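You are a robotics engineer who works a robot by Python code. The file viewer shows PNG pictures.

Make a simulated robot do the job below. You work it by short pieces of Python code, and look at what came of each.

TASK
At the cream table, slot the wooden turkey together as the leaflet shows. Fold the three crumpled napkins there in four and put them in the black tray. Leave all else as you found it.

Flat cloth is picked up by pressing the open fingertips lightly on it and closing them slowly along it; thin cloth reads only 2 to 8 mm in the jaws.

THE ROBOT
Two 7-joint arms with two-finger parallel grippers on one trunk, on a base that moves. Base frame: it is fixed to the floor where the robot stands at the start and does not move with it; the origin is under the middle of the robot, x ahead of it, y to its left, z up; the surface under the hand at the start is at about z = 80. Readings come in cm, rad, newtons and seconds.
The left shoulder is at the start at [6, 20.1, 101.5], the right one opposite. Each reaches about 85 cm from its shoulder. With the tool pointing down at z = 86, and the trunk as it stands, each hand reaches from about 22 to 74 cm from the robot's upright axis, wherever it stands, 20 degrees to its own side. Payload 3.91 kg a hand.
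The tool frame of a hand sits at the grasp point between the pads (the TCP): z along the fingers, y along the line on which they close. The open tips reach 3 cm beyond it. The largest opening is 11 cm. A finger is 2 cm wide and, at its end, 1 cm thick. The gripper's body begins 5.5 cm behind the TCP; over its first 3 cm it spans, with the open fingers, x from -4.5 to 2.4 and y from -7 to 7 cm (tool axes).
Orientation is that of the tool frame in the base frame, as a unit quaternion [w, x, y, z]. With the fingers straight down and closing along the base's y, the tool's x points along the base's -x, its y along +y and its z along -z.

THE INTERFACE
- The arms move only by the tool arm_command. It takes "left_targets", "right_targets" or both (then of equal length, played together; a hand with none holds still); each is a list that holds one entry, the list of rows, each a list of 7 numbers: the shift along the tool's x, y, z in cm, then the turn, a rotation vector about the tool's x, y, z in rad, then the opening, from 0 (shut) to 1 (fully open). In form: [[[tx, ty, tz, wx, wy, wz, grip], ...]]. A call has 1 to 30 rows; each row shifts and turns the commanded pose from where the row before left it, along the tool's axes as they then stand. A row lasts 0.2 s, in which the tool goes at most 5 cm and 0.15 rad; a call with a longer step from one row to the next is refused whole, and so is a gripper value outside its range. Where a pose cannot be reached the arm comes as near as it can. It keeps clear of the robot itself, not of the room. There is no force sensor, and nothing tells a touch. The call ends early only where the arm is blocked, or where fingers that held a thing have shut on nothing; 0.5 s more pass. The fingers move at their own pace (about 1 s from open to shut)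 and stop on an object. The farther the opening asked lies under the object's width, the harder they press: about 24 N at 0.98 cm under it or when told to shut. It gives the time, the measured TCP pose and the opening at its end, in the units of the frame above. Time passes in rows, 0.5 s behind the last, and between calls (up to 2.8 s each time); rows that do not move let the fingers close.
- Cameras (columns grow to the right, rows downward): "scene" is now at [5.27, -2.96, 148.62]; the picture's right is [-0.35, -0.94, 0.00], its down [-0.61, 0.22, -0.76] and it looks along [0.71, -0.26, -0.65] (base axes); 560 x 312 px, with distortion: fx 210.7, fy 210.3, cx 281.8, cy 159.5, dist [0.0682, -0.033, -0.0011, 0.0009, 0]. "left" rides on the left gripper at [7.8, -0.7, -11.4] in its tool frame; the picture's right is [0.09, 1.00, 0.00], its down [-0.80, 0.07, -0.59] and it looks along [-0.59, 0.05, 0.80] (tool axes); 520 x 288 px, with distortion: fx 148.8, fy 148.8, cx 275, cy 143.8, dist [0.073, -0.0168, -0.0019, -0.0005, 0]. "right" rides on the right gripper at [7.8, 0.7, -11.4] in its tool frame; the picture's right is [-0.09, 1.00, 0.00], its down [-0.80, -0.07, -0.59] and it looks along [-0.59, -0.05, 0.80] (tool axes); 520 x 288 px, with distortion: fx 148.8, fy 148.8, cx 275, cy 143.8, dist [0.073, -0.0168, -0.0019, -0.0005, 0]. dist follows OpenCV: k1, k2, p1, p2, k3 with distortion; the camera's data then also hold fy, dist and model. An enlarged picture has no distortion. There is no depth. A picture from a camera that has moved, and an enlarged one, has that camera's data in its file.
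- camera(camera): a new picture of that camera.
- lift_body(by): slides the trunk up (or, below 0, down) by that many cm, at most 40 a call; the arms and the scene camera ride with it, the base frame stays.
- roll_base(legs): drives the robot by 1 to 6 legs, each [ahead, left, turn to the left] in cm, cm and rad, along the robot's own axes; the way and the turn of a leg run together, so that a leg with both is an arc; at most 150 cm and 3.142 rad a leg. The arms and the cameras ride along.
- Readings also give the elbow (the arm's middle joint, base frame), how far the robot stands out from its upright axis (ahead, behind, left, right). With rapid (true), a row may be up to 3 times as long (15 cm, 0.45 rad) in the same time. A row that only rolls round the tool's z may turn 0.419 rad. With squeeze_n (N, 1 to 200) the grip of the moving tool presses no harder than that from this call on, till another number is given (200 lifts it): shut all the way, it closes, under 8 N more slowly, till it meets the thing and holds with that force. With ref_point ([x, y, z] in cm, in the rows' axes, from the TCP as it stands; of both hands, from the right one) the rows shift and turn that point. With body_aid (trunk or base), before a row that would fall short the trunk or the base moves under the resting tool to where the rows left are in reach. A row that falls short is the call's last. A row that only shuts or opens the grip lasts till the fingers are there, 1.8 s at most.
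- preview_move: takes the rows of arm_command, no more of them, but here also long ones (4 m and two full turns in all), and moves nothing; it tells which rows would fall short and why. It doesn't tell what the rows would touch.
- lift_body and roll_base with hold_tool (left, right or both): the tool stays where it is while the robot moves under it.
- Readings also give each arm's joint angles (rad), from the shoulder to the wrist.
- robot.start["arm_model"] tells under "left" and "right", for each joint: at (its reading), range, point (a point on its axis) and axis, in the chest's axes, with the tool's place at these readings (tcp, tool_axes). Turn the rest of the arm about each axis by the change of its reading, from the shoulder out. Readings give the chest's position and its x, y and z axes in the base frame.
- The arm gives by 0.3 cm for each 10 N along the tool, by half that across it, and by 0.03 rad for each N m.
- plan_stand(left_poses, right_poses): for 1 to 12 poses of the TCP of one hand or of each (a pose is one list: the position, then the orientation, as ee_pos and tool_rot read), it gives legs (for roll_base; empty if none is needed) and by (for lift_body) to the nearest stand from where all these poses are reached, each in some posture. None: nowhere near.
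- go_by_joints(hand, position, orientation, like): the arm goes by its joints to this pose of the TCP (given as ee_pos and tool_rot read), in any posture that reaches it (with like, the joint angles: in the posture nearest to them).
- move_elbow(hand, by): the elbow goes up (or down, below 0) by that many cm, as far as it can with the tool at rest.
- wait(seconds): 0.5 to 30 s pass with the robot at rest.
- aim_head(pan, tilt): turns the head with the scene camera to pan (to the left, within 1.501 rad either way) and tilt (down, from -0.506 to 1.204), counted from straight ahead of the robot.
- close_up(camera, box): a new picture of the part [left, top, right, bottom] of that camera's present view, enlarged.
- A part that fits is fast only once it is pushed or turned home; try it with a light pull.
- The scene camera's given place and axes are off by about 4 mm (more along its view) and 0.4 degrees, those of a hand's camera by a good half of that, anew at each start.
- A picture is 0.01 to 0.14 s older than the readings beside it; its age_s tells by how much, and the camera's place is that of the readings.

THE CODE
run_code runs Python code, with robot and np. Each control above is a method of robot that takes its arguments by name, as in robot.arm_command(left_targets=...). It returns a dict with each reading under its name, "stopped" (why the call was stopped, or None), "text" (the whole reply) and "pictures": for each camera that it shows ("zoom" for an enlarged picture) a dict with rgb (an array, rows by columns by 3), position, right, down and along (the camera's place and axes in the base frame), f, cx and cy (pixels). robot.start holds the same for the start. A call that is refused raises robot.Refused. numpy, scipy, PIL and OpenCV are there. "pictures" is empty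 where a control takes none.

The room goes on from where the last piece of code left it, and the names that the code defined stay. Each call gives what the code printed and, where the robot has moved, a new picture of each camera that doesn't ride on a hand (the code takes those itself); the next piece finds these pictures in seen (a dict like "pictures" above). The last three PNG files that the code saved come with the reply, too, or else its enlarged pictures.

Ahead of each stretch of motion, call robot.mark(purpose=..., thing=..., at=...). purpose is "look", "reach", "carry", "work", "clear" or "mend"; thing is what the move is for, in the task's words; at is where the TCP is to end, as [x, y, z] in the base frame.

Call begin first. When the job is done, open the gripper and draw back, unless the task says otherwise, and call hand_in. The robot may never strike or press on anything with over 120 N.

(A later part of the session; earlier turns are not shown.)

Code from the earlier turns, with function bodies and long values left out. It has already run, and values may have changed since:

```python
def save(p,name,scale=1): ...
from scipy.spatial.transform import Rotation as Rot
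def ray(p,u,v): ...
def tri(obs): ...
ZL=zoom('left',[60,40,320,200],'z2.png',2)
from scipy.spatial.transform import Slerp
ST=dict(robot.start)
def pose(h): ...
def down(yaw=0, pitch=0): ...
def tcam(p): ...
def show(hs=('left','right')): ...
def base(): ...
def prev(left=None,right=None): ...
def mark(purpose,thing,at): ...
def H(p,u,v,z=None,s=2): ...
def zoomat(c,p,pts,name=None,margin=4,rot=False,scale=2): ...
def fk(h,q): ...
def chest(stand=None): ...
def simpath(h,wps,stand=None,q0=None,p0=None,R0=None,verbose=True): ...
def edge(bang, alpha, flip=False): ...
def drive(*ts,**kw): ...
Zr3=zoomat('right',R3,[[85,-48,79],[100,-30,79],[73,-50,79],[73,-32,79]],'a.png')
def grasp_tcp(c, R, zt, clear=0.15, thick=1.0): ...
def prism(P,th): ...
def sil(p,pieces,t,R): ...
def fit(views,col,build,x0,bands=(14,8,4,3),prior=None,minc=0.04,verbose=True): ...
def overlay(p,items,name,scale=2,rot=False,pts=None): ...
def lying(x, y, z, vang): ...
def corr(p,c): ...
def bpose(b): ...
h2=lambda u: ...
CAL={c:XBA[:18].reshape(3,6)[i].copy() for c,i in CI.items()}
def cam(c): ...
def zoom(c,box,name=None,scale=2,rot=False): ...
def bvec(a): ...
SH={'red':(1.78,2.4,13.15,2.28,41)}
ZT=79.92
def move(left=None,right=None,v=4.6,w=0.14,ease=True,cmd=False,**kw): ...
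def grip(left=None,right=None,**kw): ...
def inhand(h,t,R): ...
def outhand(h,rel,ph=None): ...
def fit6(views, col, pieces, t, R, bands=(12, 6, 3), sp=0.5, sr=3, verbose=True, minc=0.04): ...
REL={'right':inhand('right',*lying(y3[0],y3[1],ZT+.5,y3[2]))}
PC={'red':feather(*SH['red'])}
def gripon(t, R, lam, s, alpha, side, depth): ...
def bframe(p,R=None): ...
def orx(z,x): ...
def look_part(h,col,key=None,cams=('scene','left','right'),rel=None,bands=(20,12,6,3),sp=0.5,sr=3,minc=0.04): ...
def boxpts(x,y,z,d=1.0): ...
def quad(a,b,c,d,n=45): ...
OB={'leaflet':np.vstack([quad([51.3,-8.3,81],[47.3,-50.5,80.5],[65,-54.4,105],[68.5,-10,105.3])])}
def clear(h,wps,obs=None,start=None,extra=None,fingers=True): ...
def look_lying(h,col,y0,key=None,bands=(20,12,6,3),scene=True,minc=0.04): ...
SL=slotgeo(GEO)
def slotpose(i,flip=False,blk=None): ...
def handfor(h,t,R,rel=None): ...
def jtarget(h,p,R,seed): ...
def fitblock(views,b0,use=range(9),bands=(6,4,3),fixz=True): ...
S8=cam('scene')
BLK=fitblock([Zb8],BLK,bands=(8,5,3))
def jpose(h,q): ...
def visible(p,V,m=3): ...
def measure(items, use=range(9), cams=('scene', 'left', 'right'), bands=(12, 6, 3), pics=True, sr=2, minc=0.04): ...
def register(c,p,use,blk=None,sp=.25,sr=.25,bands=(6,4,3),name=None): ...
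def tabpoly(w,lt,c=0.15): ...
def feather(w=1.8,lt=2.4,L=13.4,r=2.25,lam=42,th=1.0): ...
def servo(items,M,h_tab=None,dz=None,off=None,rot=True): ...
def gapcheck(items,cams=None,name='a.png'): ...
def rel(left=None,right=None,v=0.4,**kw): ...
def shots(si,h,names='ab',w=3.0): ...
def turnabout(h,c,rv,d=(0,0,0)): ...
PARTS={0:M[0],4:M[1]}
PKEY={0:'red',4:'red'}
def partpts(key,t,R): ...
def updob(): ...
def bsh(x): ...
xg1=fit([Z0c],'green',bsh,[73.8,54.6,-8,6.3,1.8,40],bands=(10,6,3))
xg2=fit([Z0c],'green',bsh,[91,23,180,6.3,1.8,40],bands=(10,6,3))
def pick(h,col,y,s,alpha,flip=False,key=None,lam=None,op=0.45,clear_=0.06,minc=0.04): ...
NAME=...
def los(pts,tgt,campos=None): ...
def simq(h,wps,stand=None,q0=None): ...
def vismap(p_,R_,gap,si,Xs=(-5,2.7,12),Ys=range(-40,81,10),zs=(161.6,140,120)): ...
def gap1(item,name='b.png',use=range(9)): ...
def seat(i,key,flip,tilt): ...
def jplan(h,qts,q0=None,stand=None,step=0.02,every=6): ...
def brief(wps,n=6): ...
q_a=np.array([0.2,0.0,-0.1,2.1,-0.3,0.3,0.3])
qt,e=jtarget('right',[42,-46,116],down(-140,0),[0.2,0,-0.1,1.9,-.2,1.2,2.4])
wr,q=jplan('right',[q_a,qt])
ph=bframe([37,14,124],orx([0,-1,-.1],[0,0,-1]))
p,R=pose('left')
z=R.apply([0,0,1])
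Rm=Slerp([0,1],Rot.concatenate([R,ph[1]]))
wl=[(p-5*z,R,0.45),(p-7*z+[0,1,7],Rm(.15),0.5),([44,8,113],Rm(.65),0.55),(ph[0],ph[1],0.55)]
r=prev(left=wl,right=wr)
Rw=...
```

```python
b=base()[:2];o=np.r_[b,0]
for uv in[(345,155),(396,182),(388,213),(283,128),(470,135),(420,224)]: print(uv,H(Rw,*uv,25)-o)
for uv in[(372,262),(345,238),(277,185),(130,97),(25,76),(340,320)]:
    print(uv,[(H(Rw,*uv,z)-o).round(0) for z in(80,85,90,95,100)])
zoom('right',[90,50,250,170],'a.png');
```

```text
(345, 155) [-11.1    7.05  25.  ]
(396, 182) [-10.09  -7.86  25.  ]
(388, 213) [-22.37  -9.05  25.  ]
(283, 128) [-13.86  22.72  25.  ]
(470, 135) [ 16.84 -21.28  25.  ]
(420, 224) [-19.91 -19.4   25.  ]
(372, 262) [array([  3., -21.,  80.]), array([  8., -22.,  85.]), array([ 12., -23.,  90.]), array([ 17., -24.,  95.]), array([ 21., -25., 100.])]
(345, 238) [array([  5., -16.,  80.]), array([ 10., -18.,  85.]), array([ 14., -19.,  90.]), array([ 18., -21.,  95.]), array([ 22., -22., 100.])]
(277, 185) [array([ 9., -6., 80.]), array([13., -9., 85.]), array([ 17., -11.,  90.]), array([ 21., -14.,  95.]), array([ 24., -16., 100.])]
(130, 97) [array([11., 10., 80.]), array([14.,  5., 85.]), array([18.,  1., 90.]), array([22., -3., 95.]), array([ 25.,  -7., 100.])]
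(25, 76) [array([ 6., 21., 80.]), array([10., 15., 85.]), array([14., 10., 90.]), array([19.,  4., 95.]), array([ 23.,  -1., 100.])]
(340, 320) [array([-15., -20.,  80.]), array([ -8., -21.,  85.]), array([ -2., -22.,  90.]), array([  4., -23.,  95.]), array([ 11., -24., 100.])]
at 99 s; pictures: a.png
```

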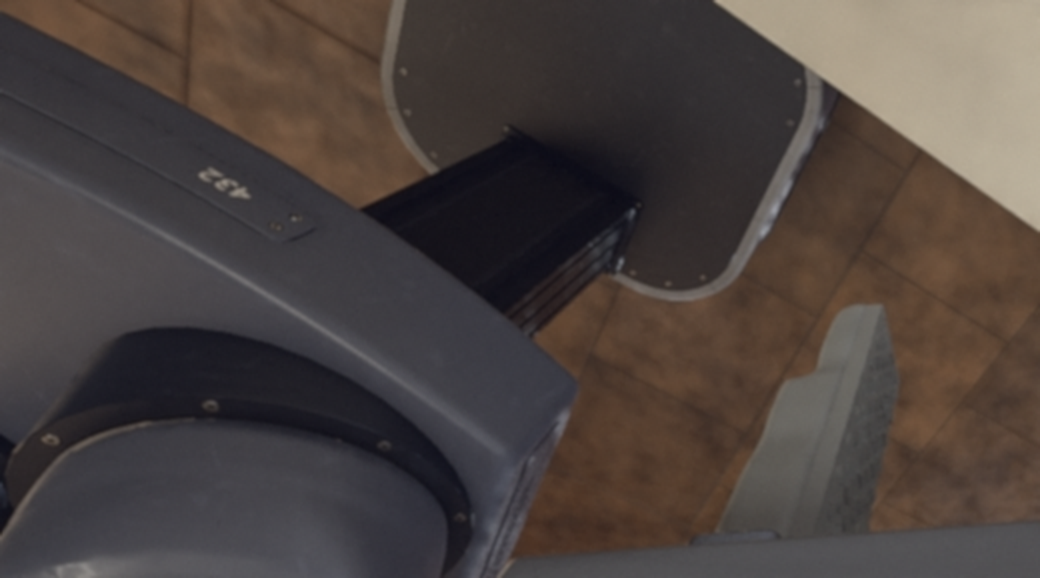

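```python
yo2=np.array([84.07,35.25,90.7]);bang=yo2[2]-21
Ro=edge(bang,-30,True);g=grasp_tcp(yo2[:2]+10.5*bvec(bang),Ro,ZT,clear=0.06)
mark('reach','orange feather',g)
drive((20,20,25))
wr=[(g+[-4,-8,20],Slerp([0,1],Rot.concatenate([pose('right')[1],Ro]))(.8)),(g+[0,0,7],Ro,0.55)]
simpath('right',wr+[(g,Ro)]);clear('right',wr+[(g,Ro)]);r=prev(right=wr+[(g,Ro)])
if 'every row' in r['text']:
    move(right=wr);y=look_lying('right','orange',yo2)
```

```text
base [20.04 19.88] 24.9 None
right [ 83.2  35.8 103.1] err 0.00 q [-0.1   0.85 -0.03  1.27 -0.07  0.73  2.46] elb [ 59.  10. 136.] wr [ 80.  28. 122.] leaf 21.3 margin 0.54
right [87.2 43.8 90.1] err 0.00 q [-0.04  1.28  0.04  0.91 -0.05  0.58  2.38] elb [ 64.  16. 124.] wr [ 84.  34. 108.] leaf 32.5 margin 0.56
right [87.2 43.8 83.1] err 0.00 q [ 0.    1.43  0.06  0.82 -0.05  0.52  2.33] elb [ 65.  17. 119.] wr [ 84.  34. 101.] leaf 30.3 margin 0.62
{'leaflet': (np.float64(16.2), array([ 71. ,   5.9, 115.6]), array([-1. ,  3.8,  3. ])), 'turkey': (np.float64(18.1), array([ 72.7,  10.1, 113.8]), array([-1. , -3.8,  3. ])), 'block': (np.float64(24.1), array([87.2, 43.8, 83.1]), array([-2.4, -7. , -8.5])), 'tray': (np.float64(16.1), array([87.2, 43.8, 83.1]), array([ -4.7,   1.8, -12. ]))}
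12 rows: every row is in reach
fit [84.25 35.27 90.76] [(117, 0.45)]
at 104 s; pictures: scene, a.png, b.png
```

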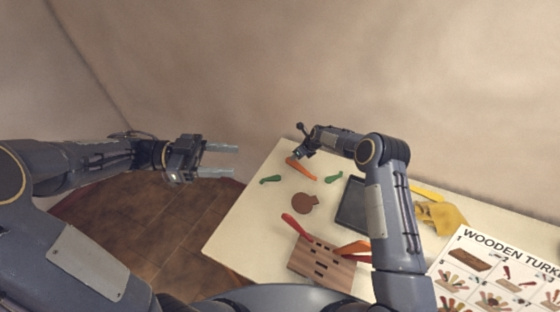

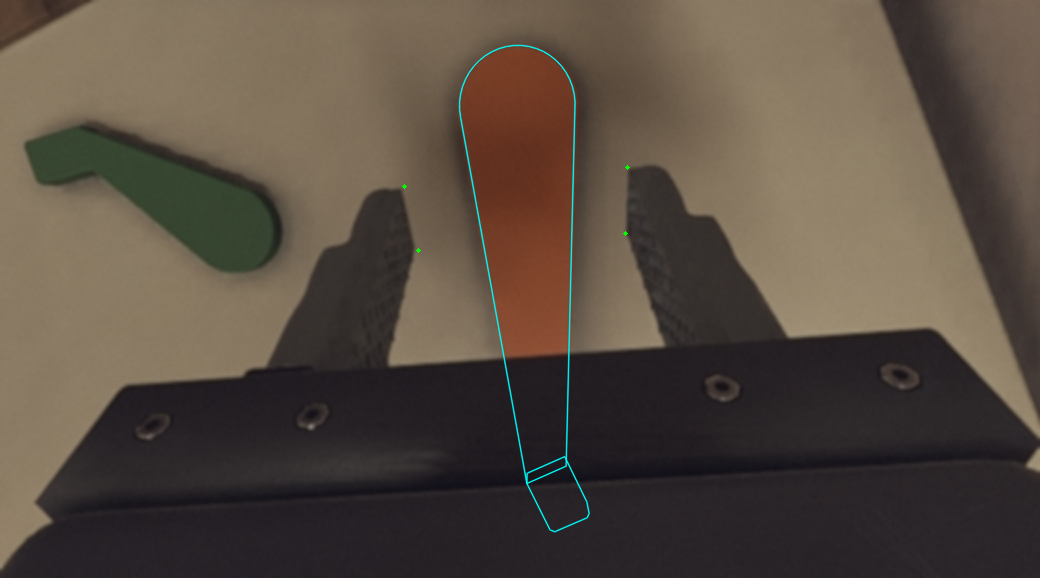

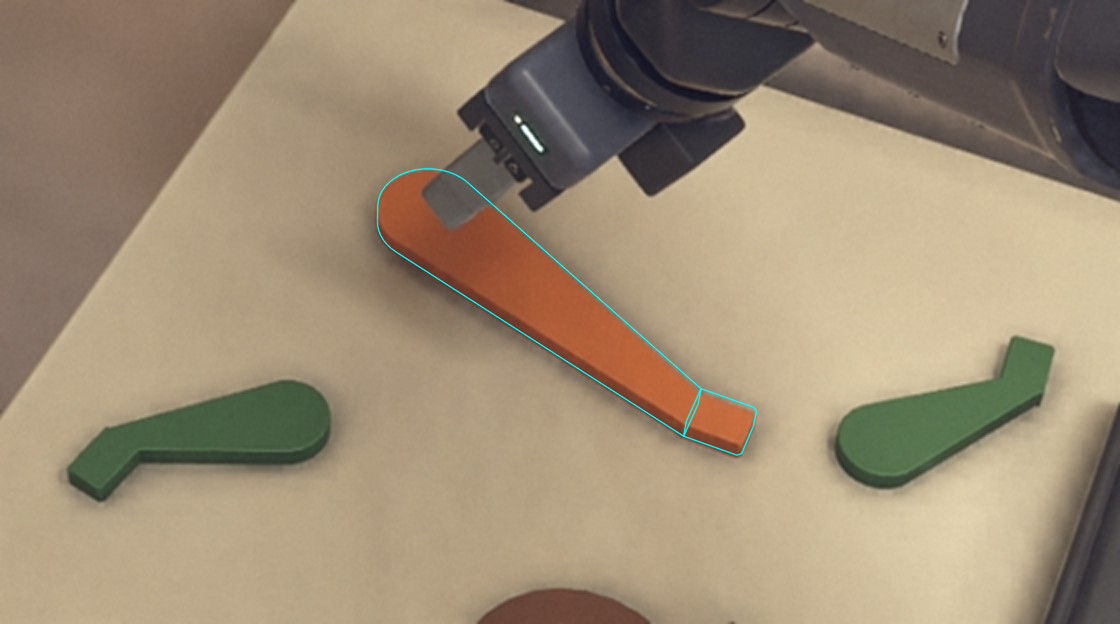

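```python
S9=cam('scene')
Zg1=zoomat('scene',S9,[[70,57,80],[81,46,80]]);Zg2=zoomat('scene',S9,[[94,21,80],[83,30,80]]);Zbd=zoomat('scene',S9,[[63,40,80],[77,26,80],[77,40,80],[63,26,80]]);Zy=zoomat('scene',S9,[[101,3,80],[94,-20,80]])
xg1=fit([Zg1],'green',bsh,xg1,bands=(10,6,3));xg2=fit([Zg2],'green',bsh,xg2,bands=(10,6,3))
xy=fit([Zy],'yellow',lambda x:bsh(np.r_[x,0]),[97.6,-1.8,-94,14,2.2],bands=(14,8,4,3))
def bodym(w=3.98,lt=2.4,a=5.0,b=4.2,cv=4.2):
    t=np.linspace(0,2*np.pi,60,endpoint=False);tp=tabpoly(w,lt);tp[-2:,1]=0.8
    return [prism(tp,1.0),prism(np.c_[a*np.cos(t),cv+b*np.sin(t)],1.0)]
bb=lambda x:(bodym(x[3],2.38,x[4],x[5],x[6]),*lying(x[0],x[1],ZT+.5,x[2]))
xb=fit([Zbd],'brown',bb,[72.7,30.5,132,3.98,5,4.2,4.2],bands=(16,10,6,3))
overlay(Zbd,[sil(Zbd,*bb(xb))],'b.png');overlay(Zy,[sil(Zy,*bsh(np.r_[xy,0]))],'c.png')
y1,g,Ro=pick('right','orange',y,10.5,-30,True,op=0.52)
```

```text
fit [72.98 55.14 -9.56  6.66  1.7  45.01] [(107, 0.23)]
fit [ 90.9   23.68 184.79   6.62   1.72  45.26] [(102, 0.18)]
fit [ 97.79  -1.36 -94.53  15.04   2.24] [(138, 0.04)]
fit [ 72.44  30.97 130.09   3.92   5.12   4.57   4.58] [(160, 0.04)]
fit [84.27 35.25 90.8 ] [(111, 0.47)]
right p [87.37 43.77 83.1 ] z [ 0.17  0.47 -0.86] y [ 0.94 -0.35 -0.  ] gap 5.74 q [-0.002, 1.426, 0.047, 0.829, -0.016, 0.52, 2.306] elb [ 65.04  16.68 119.1 ]
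gaps 6.16 1.85
fit [87.39 43.96 89.66] [(105, 0.28)]
at 107 s; pictures: scene, b.png, c.png, a.png
```

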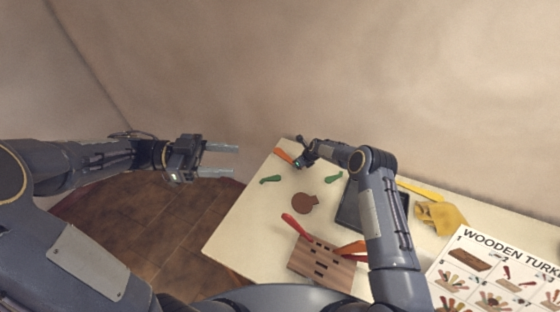

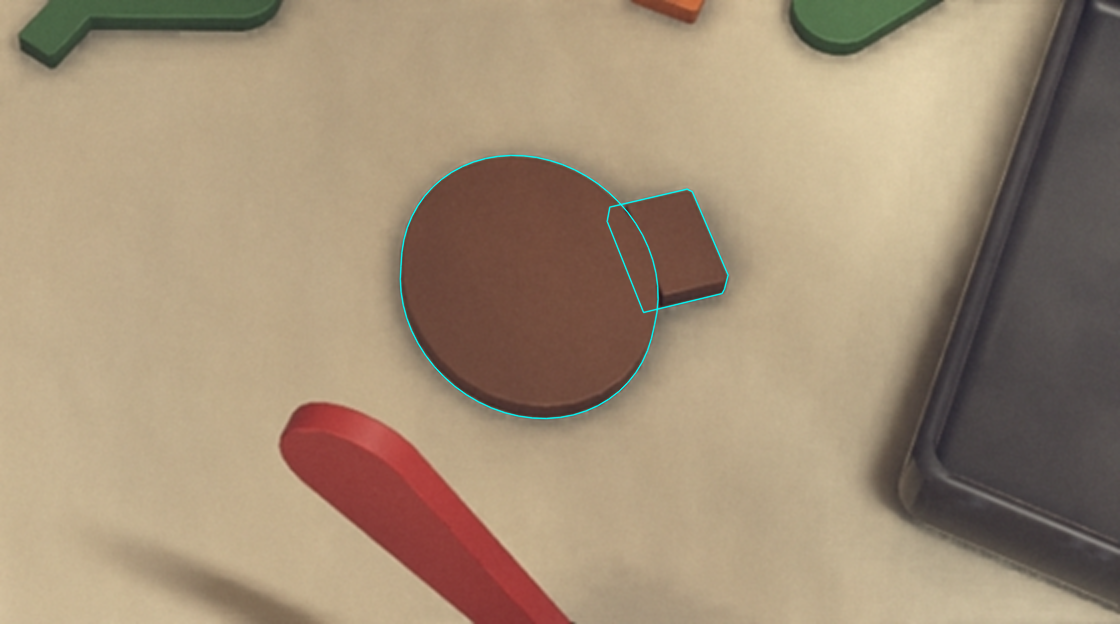

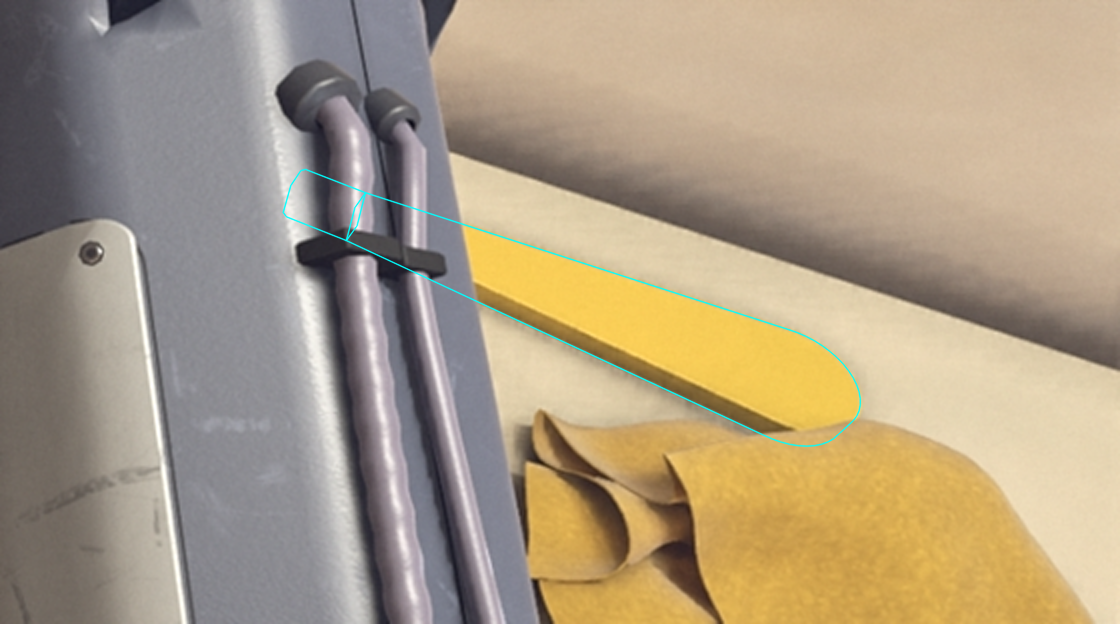

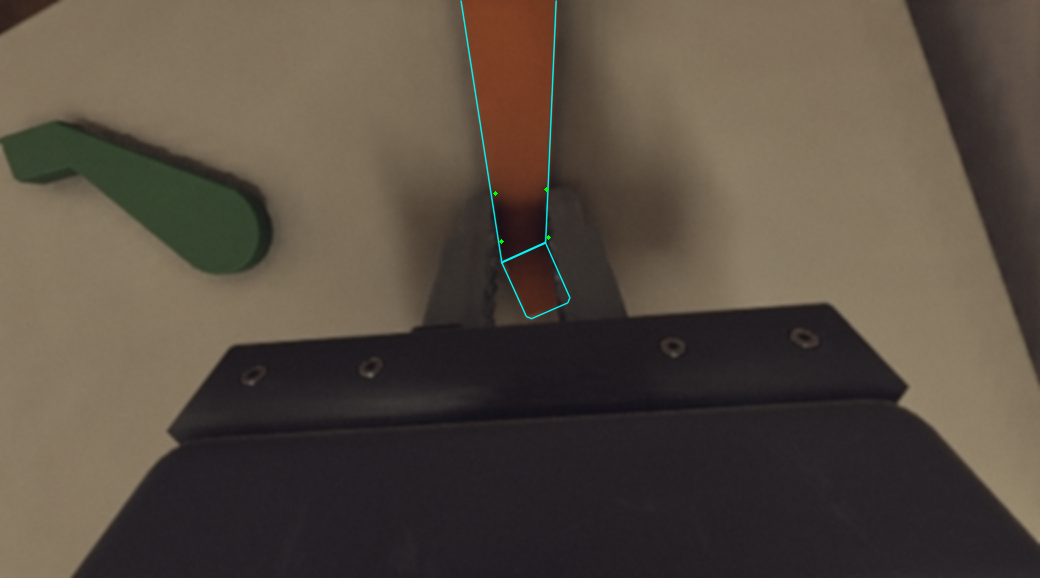

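```python
SH['green']=(1.78,2.38,6.64,1.71,45);PC['green']=feather(*SH['green'])
SH['yellow']=(1.78,2.38,15.0,2.24,0);PC['yellow']=feather(*SH['yellow'])
SH['body']=(3.95,2.38,0,0,0);PC['body']=bodym(3.95,2.38,5.12,4.57,4.58)
def toHand(h,col,s,al=35,depth=1.5,pos=(37,-3,120),via=None):
    pA,RA=bframe(pos,orx([0,1,0],[0,0,1]));tP,RP=outhand(h,REL[h],(pA,RA));pB,RB=gripon(tP,RP,SH[col][4],s,al,-1,depth)
    return pA,RA,pB,RB
pA,RA,pB,RB=toHand('right','orange',7.0,32)
p,R=pose('right');Rm=Slerp([0,1],Rot.concatenate([R,RA]))
wr=[(p+[0,0,6],R),(p+[-8,-4,24],Rm(.2)),(pA+[8,0,0],Rm(.8)),(pA,RA)];zB=RB.apply([0,0,1]);wl=[(pB-9*zB,RB,0.55)]
exo=REL['right'][1].apply(partpts('orange',np.zeros(3),Rot.identity()))[::5]+REL['right'][0]
simpath('right',wr);simpath('left',wl+[(pB,RB)]);clear('right',wr,extra=exo);r=prev(right=wr,left=wl)
if 'every row' in r['text']:
    mark('carry','orange feather',pA);move(right=wr,left=wl);show()
    t,R,views=look_part('right','orange')
```

```text
right [87.4 43.8 89.2] err 0.00 q [-0.04  1.3   0.03  0.9  -0.01  0.58  2.35] elb [ 64.  16. 123.] wr [ 84.  34. 107.] leaf 31.4 margin 0.65
right [ 79.4  39.8 107.2] err 0.00 q [0.1  0.78 0.29 1.41 0.09 0.58 2.18] elb [ 60.   5. 136.] wr [ 78.  26. 122.] leaf 32.7 margin 0.69
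right [ 62.9  32.7 120. ] err 0.00 q [0.94 0.67 1.18 1.93 0.57 0.73 1.41] elb [ 56. -13. 134.] wr [ 69.  14. 124.] leaf 26.4 margin 0.73
right [ 54.9  32.7 120. ] err 0.00 q [1.02 0.87 1.33 2.13 0.65 0.65 1.16] elb [ 58. -16. 128.] wr [ 63.  14. 120.] leaf 21.9 margin 0.52
left [ 48.1  47.8 125.1] err 0.00 q [-0.36  0.27 -0.75  1.97 -1.96 -1.74  0.85] elb [ 21.  52. 146.] wr [ 40.  66. 126.] leaf 64.4 margin 0.27
left [ 51.8  39.6 124.8] err 0.00 q [-0.53  0.29 -0.64  2.06 -1.8  -1.5   0.84] elb [ 22.  50. 147.] wr [ 43.  58. 126.] leaf 55.9 margin 0.39
{'leaflet': (np.float64(24.8), array([ 57.8,  32.7, 120. ]), array([ -4.,  -4., -22.])), 'turkey': (np.float64(17.8), array([ 54.9,  32.7, 120. ]), array([ -4.,  -4., -20.])), 'block': (np.float64(24.6), array([87.4, 43.8, 84.2]), array([-2.4, -7. , -8.5])), 'tray': (np.float64(16.7), array([87.4, 43.8, 84.2]), array([ -4.7,   1.8, -10.9]))}
13 rows: every row is in reach
right off by [-0.04 -0.3  -0.26]
left p [ 48.13  47.67 125.1 ] z [ 0.41 -0.91 -0.04] y [ 0.91  0.41 -0.01] gap 6.16 q [-0.358, 0.265, -0.744, 1.97, -1.962, -1.731, 0.852] elb [ 21.07  51.58 146.3 ]
right p [ 54.83  32.42 119.74] z [-0.42  0.91 -0.  ] y [0.91 0.42 0.  ] gap 1.85 q [1.045, 0.923, 1.367, 2.138, 0.56, 0.627, 1.223] elb [ 58.43 -16.42 125.8 ]
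fit [-0.15  0.15  0.06  0.53  2.64 -1.42] [(187, 0.28), (181, 0.86), (143, 1.73)]
at 111 s; pictures: scene, a.png, b.png, c.png
```

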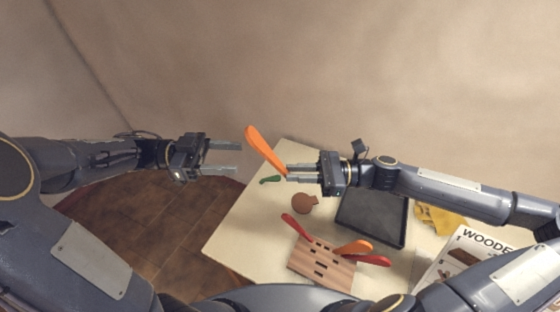

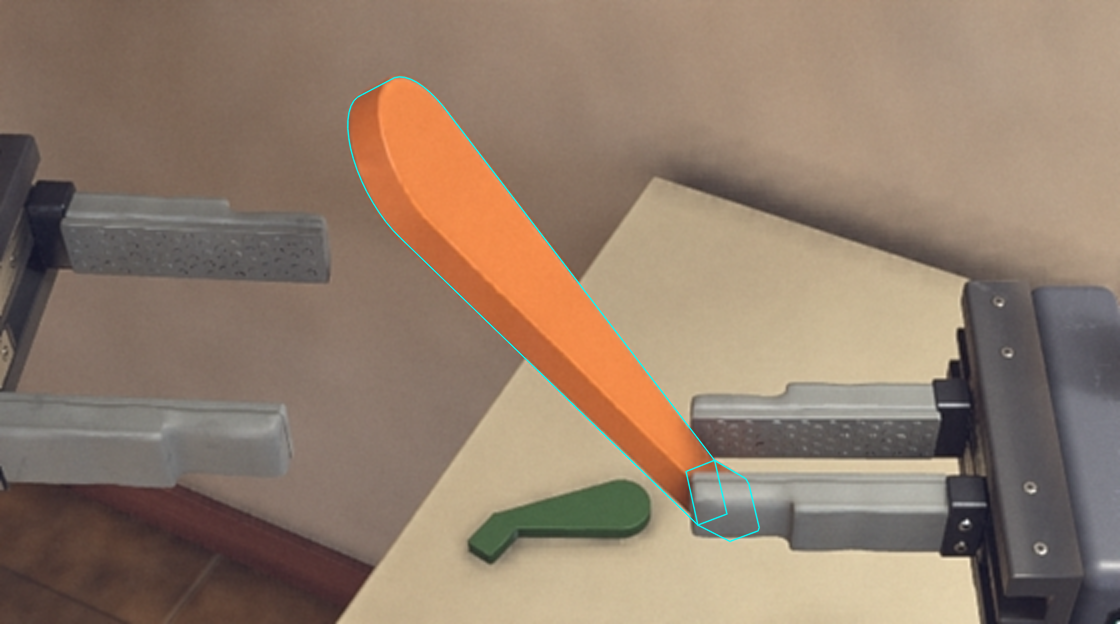

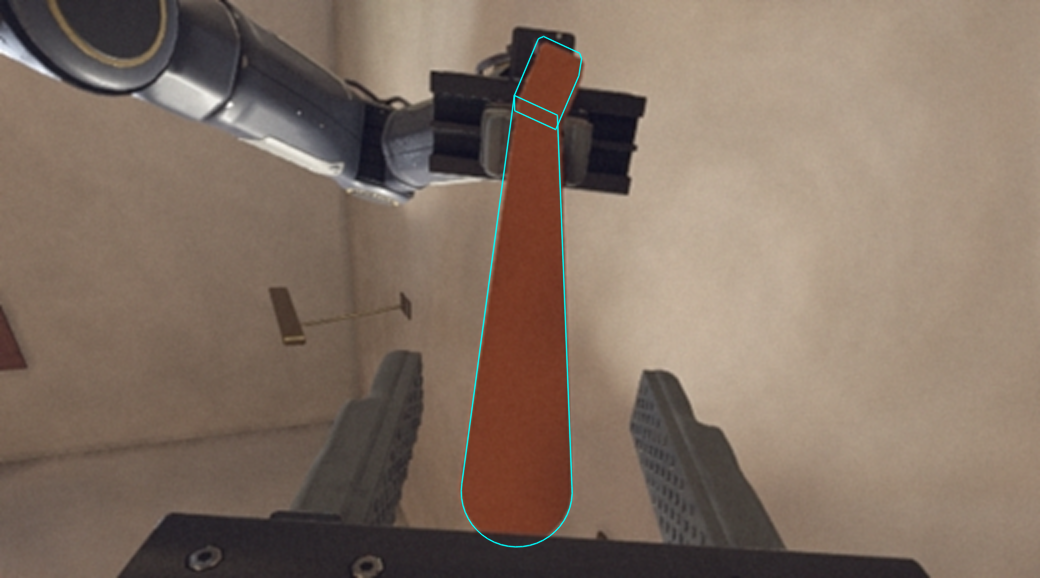

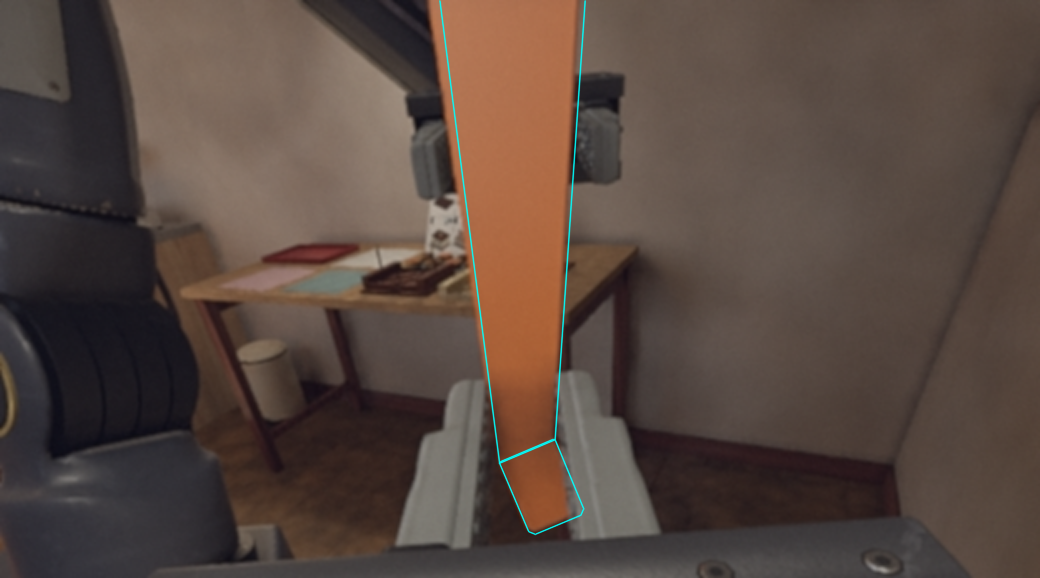

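```python
def take(col,t,R,views,s,al,depth=1.5,op=0.45,key=None):
    key=key or col
    tl,Rl=fit6([v for v in views if v['cam']=='left'],col,PC[key],t,R,bands=(6,3),sp=.15,sr=.5)
    pB,RB=gripon(tl,Rl,SH[key][4],s,al,-1,depth);mark('reach',NAME[key],pB)
    move(left=[(pB,RB,op)],v=3);grip(left=0);REL['left']=inhand('left',tl,Rl)
    if 1.2<ST['left_finger_gap']<4.8:
        p,R=pose('right');mark('clear',NAME[key],p-5*R.apply([0,0,1]));grip(right=0.42);move(right=[(p-5*R.apply([0,0,1]),None,0.5)])
        t,R,views=look_part('left',col,key,cams=('scene','left'),sp=.3,sr=1.5);REL['left']=inhand('left',t,R);print(ST['left_finger_gap'])
take('orange',t,R,views,7.0,32)
```

```text
fit [ 0.29 -0.31  0.1  -1.44 -0.04  0.51] [(187, 0.23)]
gaps 3.22 1.85
gaps 3.22 4.65
fit [-0.25  0.42 -0.07  2.12  0.26  0.46] [(196, 0.2), (129, 0.43)]
3.22
at 116 s; pictures: scene, a.png, b.png
```

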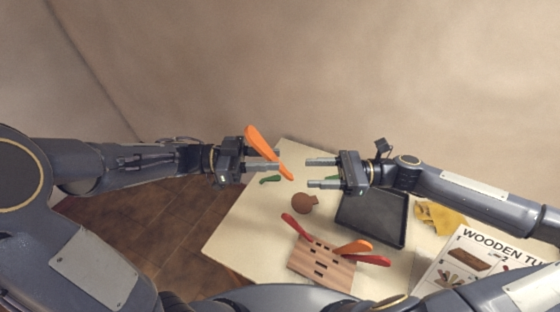

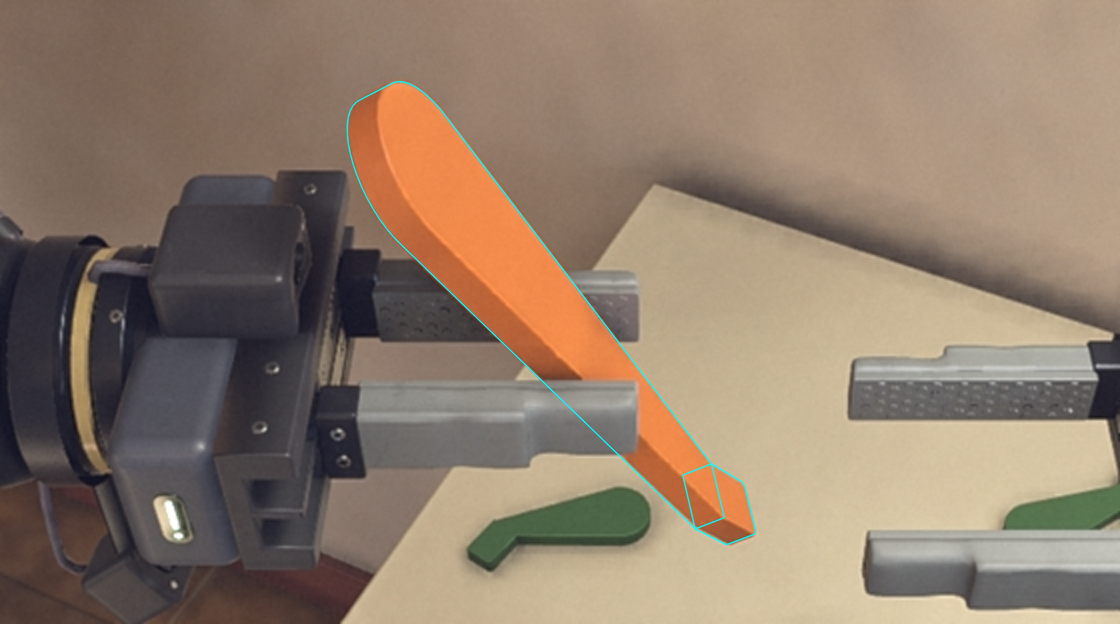

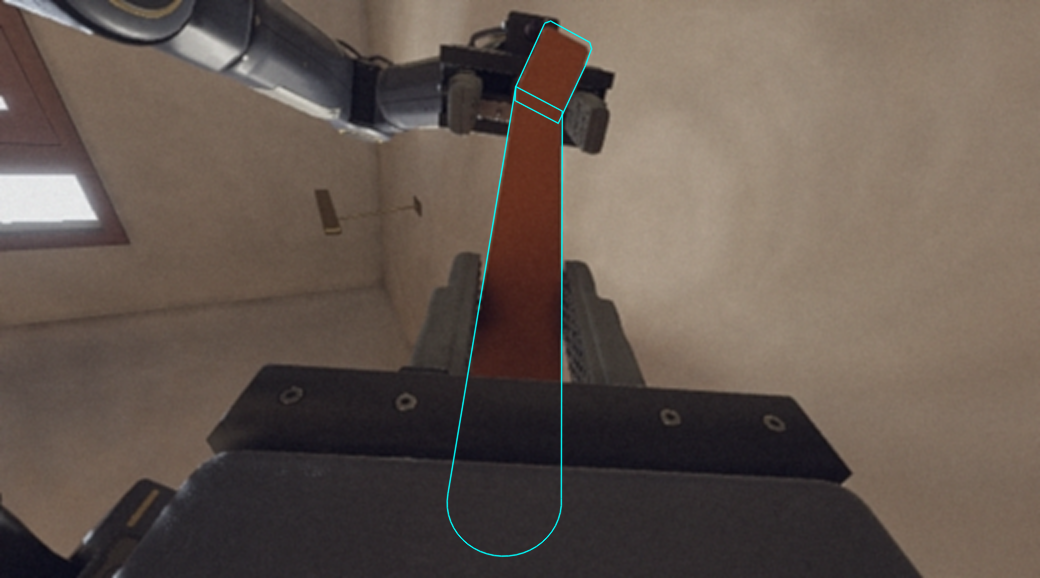

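```python
S10=cam('scene');Zw=zoom('scene',[195,160,285,215],'a.png')
save(S8,'b.png',2)
for uv in[(100,398),(200,400),(350,402)]: print(H(S8,*uv,0))
print(H(S8,80,385,0))
```

```text
[103.89 216.24   0.  ]
[103.01 173.57   0.  ]
[101.64 110.91   0.  ]
[110.3 229.7   0. ]
at 116 s; pictures: a.png, b.png
```

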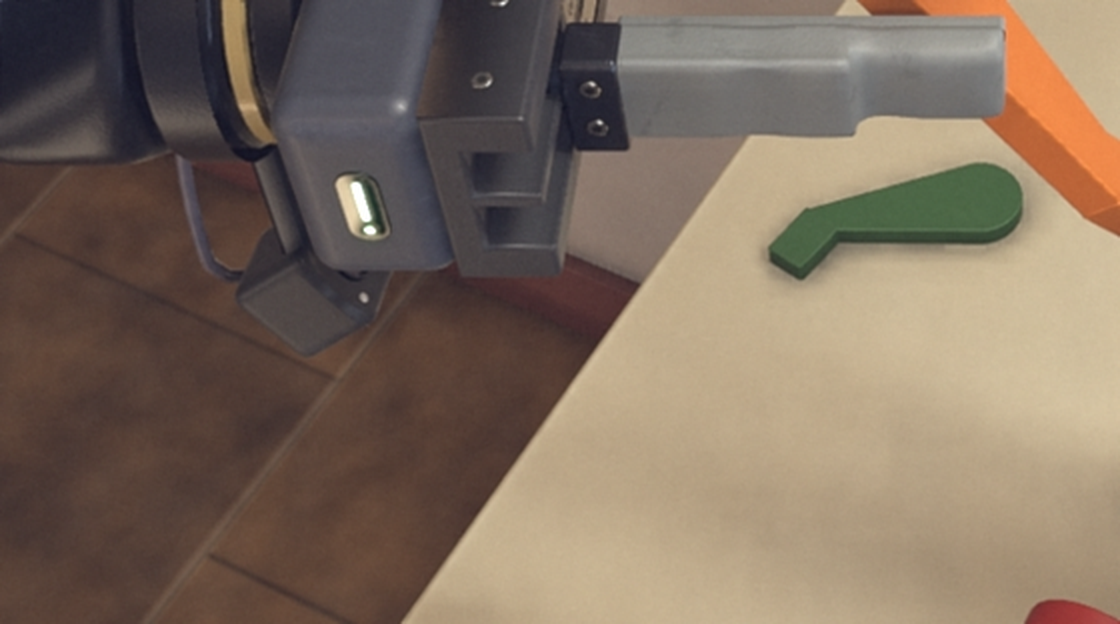

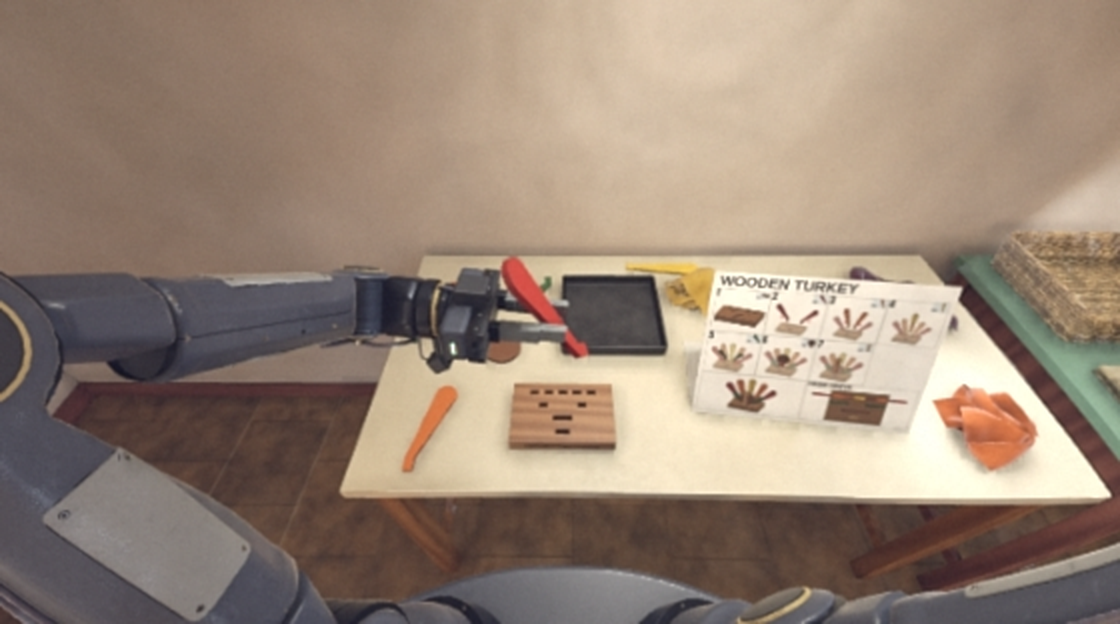

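```python
print([H(Zw,*uv,0) for uv in[(595,345),(480,290),(200,172)]])
print([H(Zw,*uv,z) for uv in[(638,285),(570,255)] for z in(7,8,10)])
print([H(S8,*uv) for uv in[(424,255),(600,255),(918,255)]],H(S8,340,492),H(S8,1107,500))
zb=corr(Zr3,CAL['right']);print(H(zb,724,2),H(zb,1038,340))
print(H(Zy,450,153),H(Zy,1118,370))
print(tri([(Zy,*h2([672,455])),(corr(tcam(ZL),CAL['left']),*h2([42,398]))]))
```

```text
[array([103.96,  98.37,  -0.  ]), array([104.45, 109.55,   0.  ]), array([104.37, 137.48,   0.  ])]
[array([106.57,  95.  ,   7.  ]), array([106.03,  94.53,   8.  ]), array([104.96,  93.59,  10.  ]), array([106.71, 101.27,   7.  ]), array([106.18, 100.76,   8.  ]), array([105.1 ,  99.74,  10.  ])]
[array([103.5 ,  60.37,  79.92]), array([103.76,   8.93,  79.92]), array([102.91, -80.87,  79.92])] [35.91 60.7  79.92] [ 34.44 -79.46  79.92]
[103.04 -33.23  79.92] [102.94 -61.84  79.92]
[103.08  -4.6   79.92] [103.06 -27.8   79.92]
(array([ 94.32, -14.52,  76.79]), [np.float64(5.869247347663948), np.float64(1.930705244772164)])
at 116 s; pictures: none, as the robot has not moved
```

```python
p=cam('right');ph_,Rh_=pose('right')
for uv in[(297,401),(326,334),(778,304),(840,372),(188,560),(982,535)]:
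    r_=Rh_.inv().apply(ray(p,*h2(uv)));o=Rh_.inv().apply(p['position']-ph_);print(uv,o+r_*(2.4-o[0])/r_[0])
OB['wall']=quad([105.2,-90,78],[105.2,70,78],[105.2,70,130],[105.2,-90,130],160)
yy=xy[:3].copy();bang=yy[2];Ry=edge(bang,28);g=grasp_tcp(yy[:2]+7*bvec(bang),Ry,ZT,clear=0.06)
st=(25,2,35,114.5)
c,Rc=chest(st);t_,Rt_,_,_=fk('right',ST['right_joint angles']);p0,R0=Rc.apply(t_)+c,Rc*Rt_;print(p0)
Rm=Slerp([0,1],Rot.concatenate([R0,Ry]))
wr=[([78,2,112],Rm(.6)),(g+[-4,0,14],Ry),(g+[-.5,0,7],Ry,0.45),(g,Ry)]
simpath('right',wr,st);clear('right',wr,start=(p0,R0))
```

```text
(297, 401) [ 2.4  -5.36 -7.41]
(326, 334) [ 2.4  -5.98 -5.46]
(778, 304) [ 2.4   5.26 -5.52]
(840, 372) [ 2.4   5.17 -7.46]
(188, 560) [ 2.4  -5.18 -9.83]
(982, 535) [ 2.4   5.04 -9.85]
[ 59.84  16.39 119.9 ]
right [ 78.   2. 112.] err 0.00 q [1.39 0.52 1.1  1.74 0.16 1.07 1.54] elb [ 59. -30. 137.] wr [ 82. -14. 124.] leaf 16.5 margin 0.59
right [93.1 -9.6 97.1] err 0.00 q [ 1.12  0.78  0.67  1.32 -0.29  0.95  1.69] elb [ 66. -28. 130.] wr [ 92. -19. 115.] leaf 16.1 margin 0.92
right [96.6 -9.6 90.1] err 0.00 q [ 1.06  0.99  0.62  1.11 -0.34  0.95  1.64] elb [ 70. -27. 123.] wr [ 96. -19. 108.] leaf 17.2 margin 1.06
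right [97.1 -9.6 83.1] err 0.00 q [ 1.05  1.15  0.59  1.   -0.37  0.9   1.58] elb [ 71. -27. 118.] wr [ 96. -19. 101.] leaf 13.2 margin 0.91
{'leaflet': (np.float64(9.5), array([ 81.6,  -0.8, 108.4]), array([-2.4, -7. , -5.5])), 'turkey': (np.float64(17.9), array([ 68.5,   9.5, 116.1]), array([-1. , -3.8,  3. ])), 'block': (np.float64(31.3), array([ 73.6,   5.5, 113.9]), array([-1. , -3.8,  3. ])), 'tray': (np.float64(1.2), array([97.1, -9.6, 83.1]), array([ 1. , -3.5,  3. ])), 'wall': (np.float64(1.1), array([97.1, -9.6, 83.1]), array([ 2.4,  7. , -5.5]))}
at 116 s; pictures: none, as the robot has not moved
```

```python
def handpts(gap,fingers=True):
    P=[boxpts((-2.4,2.4),(-5.8,5.8),(-8.5,-5.5)),boxpts((-4.7,-2.4),(-1.8,1.8),(-12,-7.5)),boxpts((-2.6,2.6),(-5.4,5.4),(-12,-8.5)),boxpts((6,10),(-2.3,2.3),(-14.5,-10.5)),boxpts((-4,4),(-4,4),(-22,-12))]
    if fingers:
        for s in(1,-1):
            P+=[boxpts((-1,1),(s*gap/2,s*(gap/2+1)),(.5,3),.5),boxpts((-1,1),(s*gap/2,s*(gap/2+1.6)),(-5.5,.5),.5)]
    return np.vstack(P)
mark('reach','yellow feather',g)
drive((25,2,35))
r=prev(right=wr)
if 'every row' in r['text']:
    move(right=wr[:3]);show(['right']);y=look_lying('right','yellow',yy)
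```

```text
base [25.39  1.45] 34.8 None
14 rows: every row is in reach
right p [96.66 -9.79 90.21] z [ 0.04  0.47 -0.88] y [ 1.   -0.08  0.  ] gap 4.97 q [1.061, 0.976, 0.618, 1.14, -0.339, 0.929, 1.648] elb [ 69.83 -27.84 123.9 ]
fit [ 97.85  -0.69 -94.46] [(146, 0.24)]
at 122 s; pictures: scene, a.png, b.png
```

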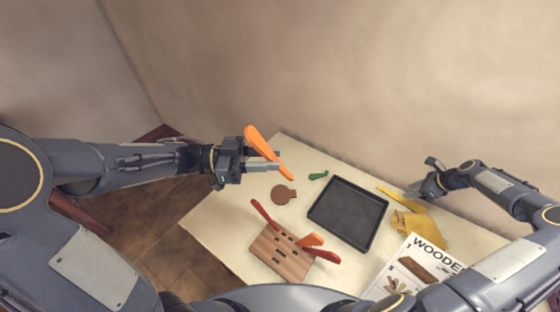

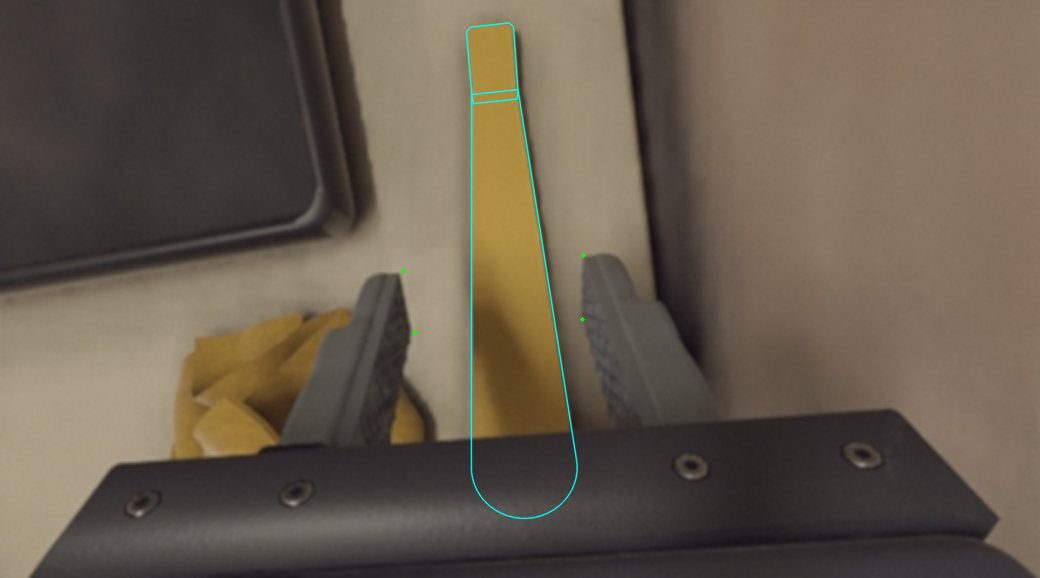

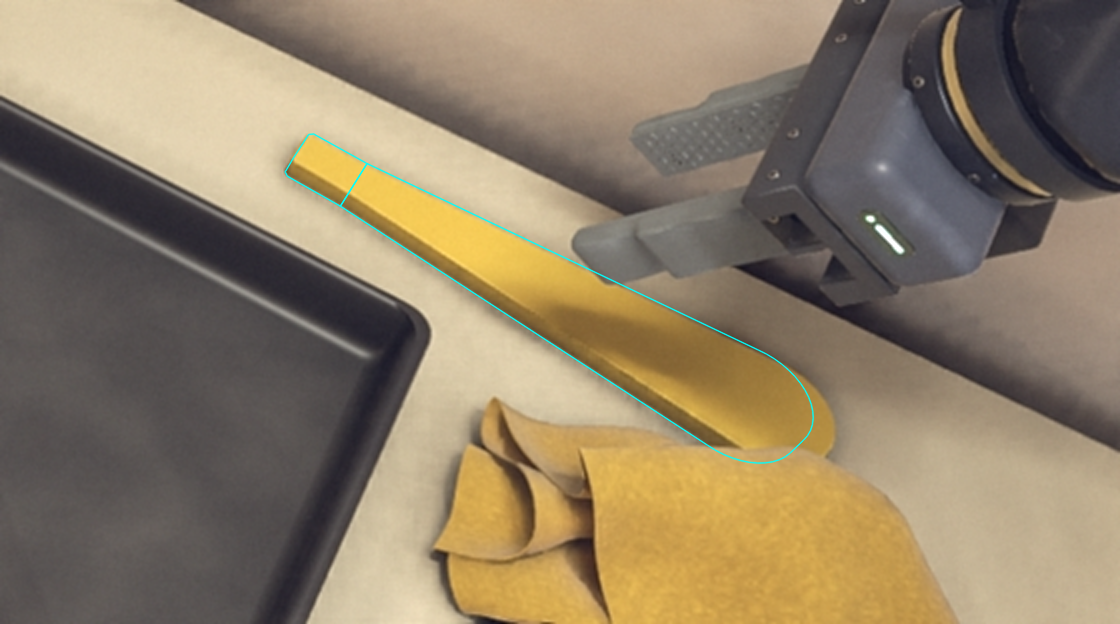

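```python
Zy2=zoomat('scene',cam('scene'),[[101,3,80],[94,-20,80]])
xy=fit([Zy2],'yellow',lambda x:bsh(np.r_[x,0]),[97.85,-0.69,-94.46,15.6,2.28],bands=(8,4,3))
SH['yellow']=(1.78,2.38,xy[3],xy[4],0);PC['yellow']=feather(*SH['yellow'])
y1,g,Ry=pick('right','yellow',y,7.5,28,op=0.42)
```

```text
fit [ 97.81  -0.68 -94.49  15.8    2.21] [(210, 0.23)]
fit [ 97.89  -0.67 -94.5 ] [(135, 0.24)]
right p [97.14 -9.45 83.15] z [ 0.04  0.47 -0.88] y [ 1.   -0.08 -0.  ] gap 4.65 q [1.038, 1.136, 0.571, 1.037, -0.346, 0.873, 1.587] elb [ 71.51 -26.94 118.9 ]
gaps 3.22 3.22
fit [ 97.75  -0.66 -94.43] [(129, 0.21)]
at 124 s; pictures: scene, a.png
```

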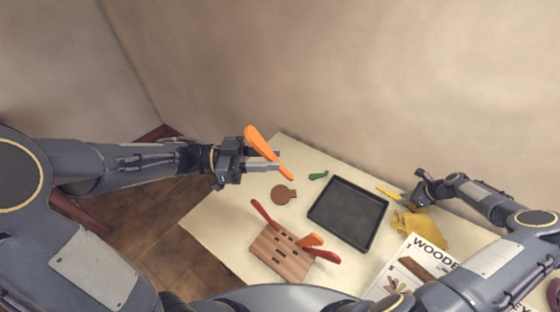

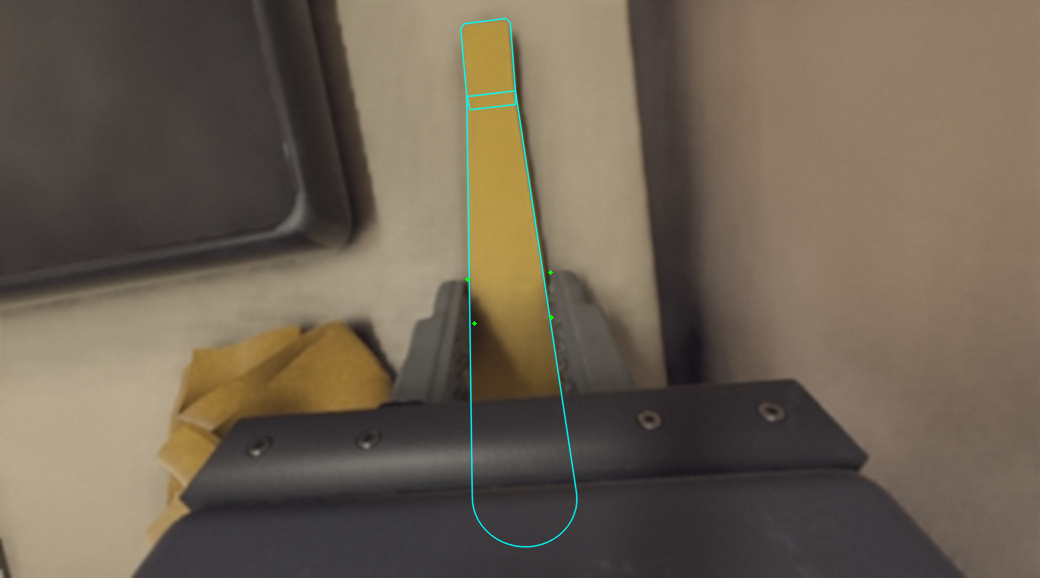

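```python
p,R=pose('right')
wr=[(p+[0,0,6],R),(p+[-5,0,20],R),([76,-6,121],down(-70,-10))]
exy=REL['right'][1].apply(partpts('yellow',np.zeros(3),Rot.identity()))[::5]+REL['right'][0]
clear('right',wr,extra=exy);simpath('right',wr)
mark('carry','yellow feather',[50,5,112]);ref_img=zoom('right',[190,0,360,170])
move(right=wr,v=4);print(ST['right_finger_gap'])
drive((0,22,0));show()
po,Rpo=handfor('left',*slotpose(1,True));py,Rpy=handfor('right',*slotpose(2))
p,R=pose('left');Rm=Slerp([0,1],Rot.concatenate([R,Rpo]))
wl=[([46,27,112],Rm(.6)),(po+[-2,0,10],Rpo),(po+[0,0,3.3],Rpo)]
exo=REL['left'][1].apply(partpts('orange',np.zeros(3),Rot.identity()))[::5]+REL['left'][0]
simpath('left',wl+[(po,Rpo)]);clear('left',wl+[(po,Rpo)],obs={'turkey':OB['turkey']},extra=exo);r=prev(left=wl+[(po,Rpo)])
```

```text
{'leaflet': (np.float64(12.8), array([ 79.8,  -6.8, 116.8]), array([-1., -2.,  3.])), 'turkey': (np.float64(24.0), array([ 76.,  -6., 121.]), array([ 8., -1.,  8.])), 'block': (np.float64(34.5), array([ 80.5,  -7. , 116.1]), array([ 8., -1.,  8.])), 'tray': (np.float64(2.1), array([97.2, -9.5, 84.1]), array([ 1., -2.,  3.])), 'wall': (np.float64(2.3), array([97.2, -9.5, 88.9]), array([ 2.4,  5.8, -5.5]))}
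right [97.2 -9.5 89.1] err 0.00 q [ 1.03  1.01  0.59  1.1  -0.32  0.93  1.64] elb [ 71. -27. 123.] wr [ 96. -19. 107.] leaf 15.5 margin 0.99
right [ 92.2  -9.5 103.2] err 0.00 q [ 1.11  0.64  0.68  1.37 -0.22  1.02  1.72] elb [ 64. -28. 134.] wr [ 91. -19. 121.] leaf 19.7 margin 0.99
right [ 76.  -6. 121.] err 0.00 q [ 1.1   0.01  0.85  1.65 -0.17  1.4   1.59] elb [ 49. -21. 146.] wr [ 77.  -9. 141.] leaf 16.6 margin 0.60
3.18
base [-0.71 22.27] 0.5 None
left p [ 36.45  26.97 124.62] z [ 0.02 -1.   -0.  ] y [ 1.    0.02 -0.05] gap 3.22 q [-0.508, 0.288, -0.616, 2.096, -1.758, -1.494, 0.838] elb [ 13.74  49.43 146.6 ]
right p [ 36.93 -12.42 120.96] z [ 0.04  0.16 -0.99] y [ 0.97 -0.25  0.  ] gap 3.18 q [1.079, 0.0, 0.815, 1.651, -0.169, 1.401, 1.581] elb [  5.86  -9.27 146.3 ]
left [ 46.  27. 112.] err 0.00 q [-0.61  0.53 -0.59  2.31 -0.8  -1.    0.6 ] elb [ 19.  43. 145.] wr [ 32.  41. 117.] leaf 43.8 margin 0.34
left [ 52.   25.4 100.1] err 0.00 q [-0.82  0.98 -0.54  2.11  0.17 -0.79  0.52] elb [ 25.  30. 139.] wr [ 34.  30. 110.] leaf 39.4 margin 0.35
left [54.  25.4 93.4] err 0.00 q [-0.7   1.2  -0.5   1.99  0.15 -0.89  0.56] elb [ 29.  28. 133.] wr [ 36.  30. 103.] leaf 39.6 margin 0.60
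left [54.  25.4 90.1] err 0.00 q [-0.67  1.29 -0.48  1.94  0.16 -0.95  0.58] elb [ 31.  27. 130.] wr [ 36.  30. 100.] leaf 41.2 margin 0.71
{'turkey': (np.float64(1.1), array([54. , 25.4, 90.1]), array([1. , 2.6, 0.5]))}
13 rows: every row is in reach
at 131 s; pictures: scene, 549_zoom.png
```

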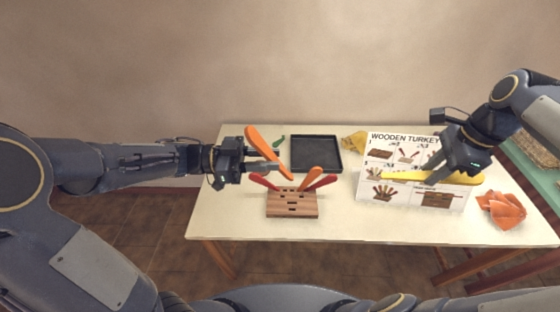

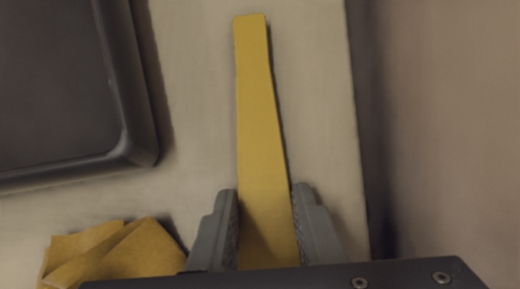

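```python
Sx=cam('scene');Zb=zoomat('scene',Sx,[[43,2,83],[58,38,83],[55,20,102],[43,31,80]])
xb_=fitblock([Zb],BLK,use=[1,2,5,6,7,8],bands=(8,5,3))
overlay(Zb,[sil(Zb,SL,*bpose(xb_))]+[sil(Zb,PC[PKEY[i]],*PARTS[i]) for i in PARTS],'c.png')
mark('carry','orange feather',po+[0,0,3.3])
move(left=wl,v=4);show(['left'])
IT=[('left','orange','orange',1,True)]
M=measure(IT,cams=('left',),use=[2,5,6],sr=.3,bands=(20,12,6,3))
```

```text
fit [54.96 19.65 83.05 -0.34] [(153, 0.02)]
left p [53.91 25.39 93.41] z [ 0.86 -0.2  -0.46] y [ 0.02  0.93 -0.37] gap 3.22 q [-0.714, 1.192, -0.503, 1.998, 0.154, -0.895, 0.569] elb [ 29.23  27.8  133.4 ]
fit [0. 0. 0. 0. 0. 0.] []
left tab bottom vs slot [-0.06 -0.02  0.93] origin z 3.31 rot(deg) [-0.    0.07  0.07]
at 134 s; pictures: scene, c.png
```

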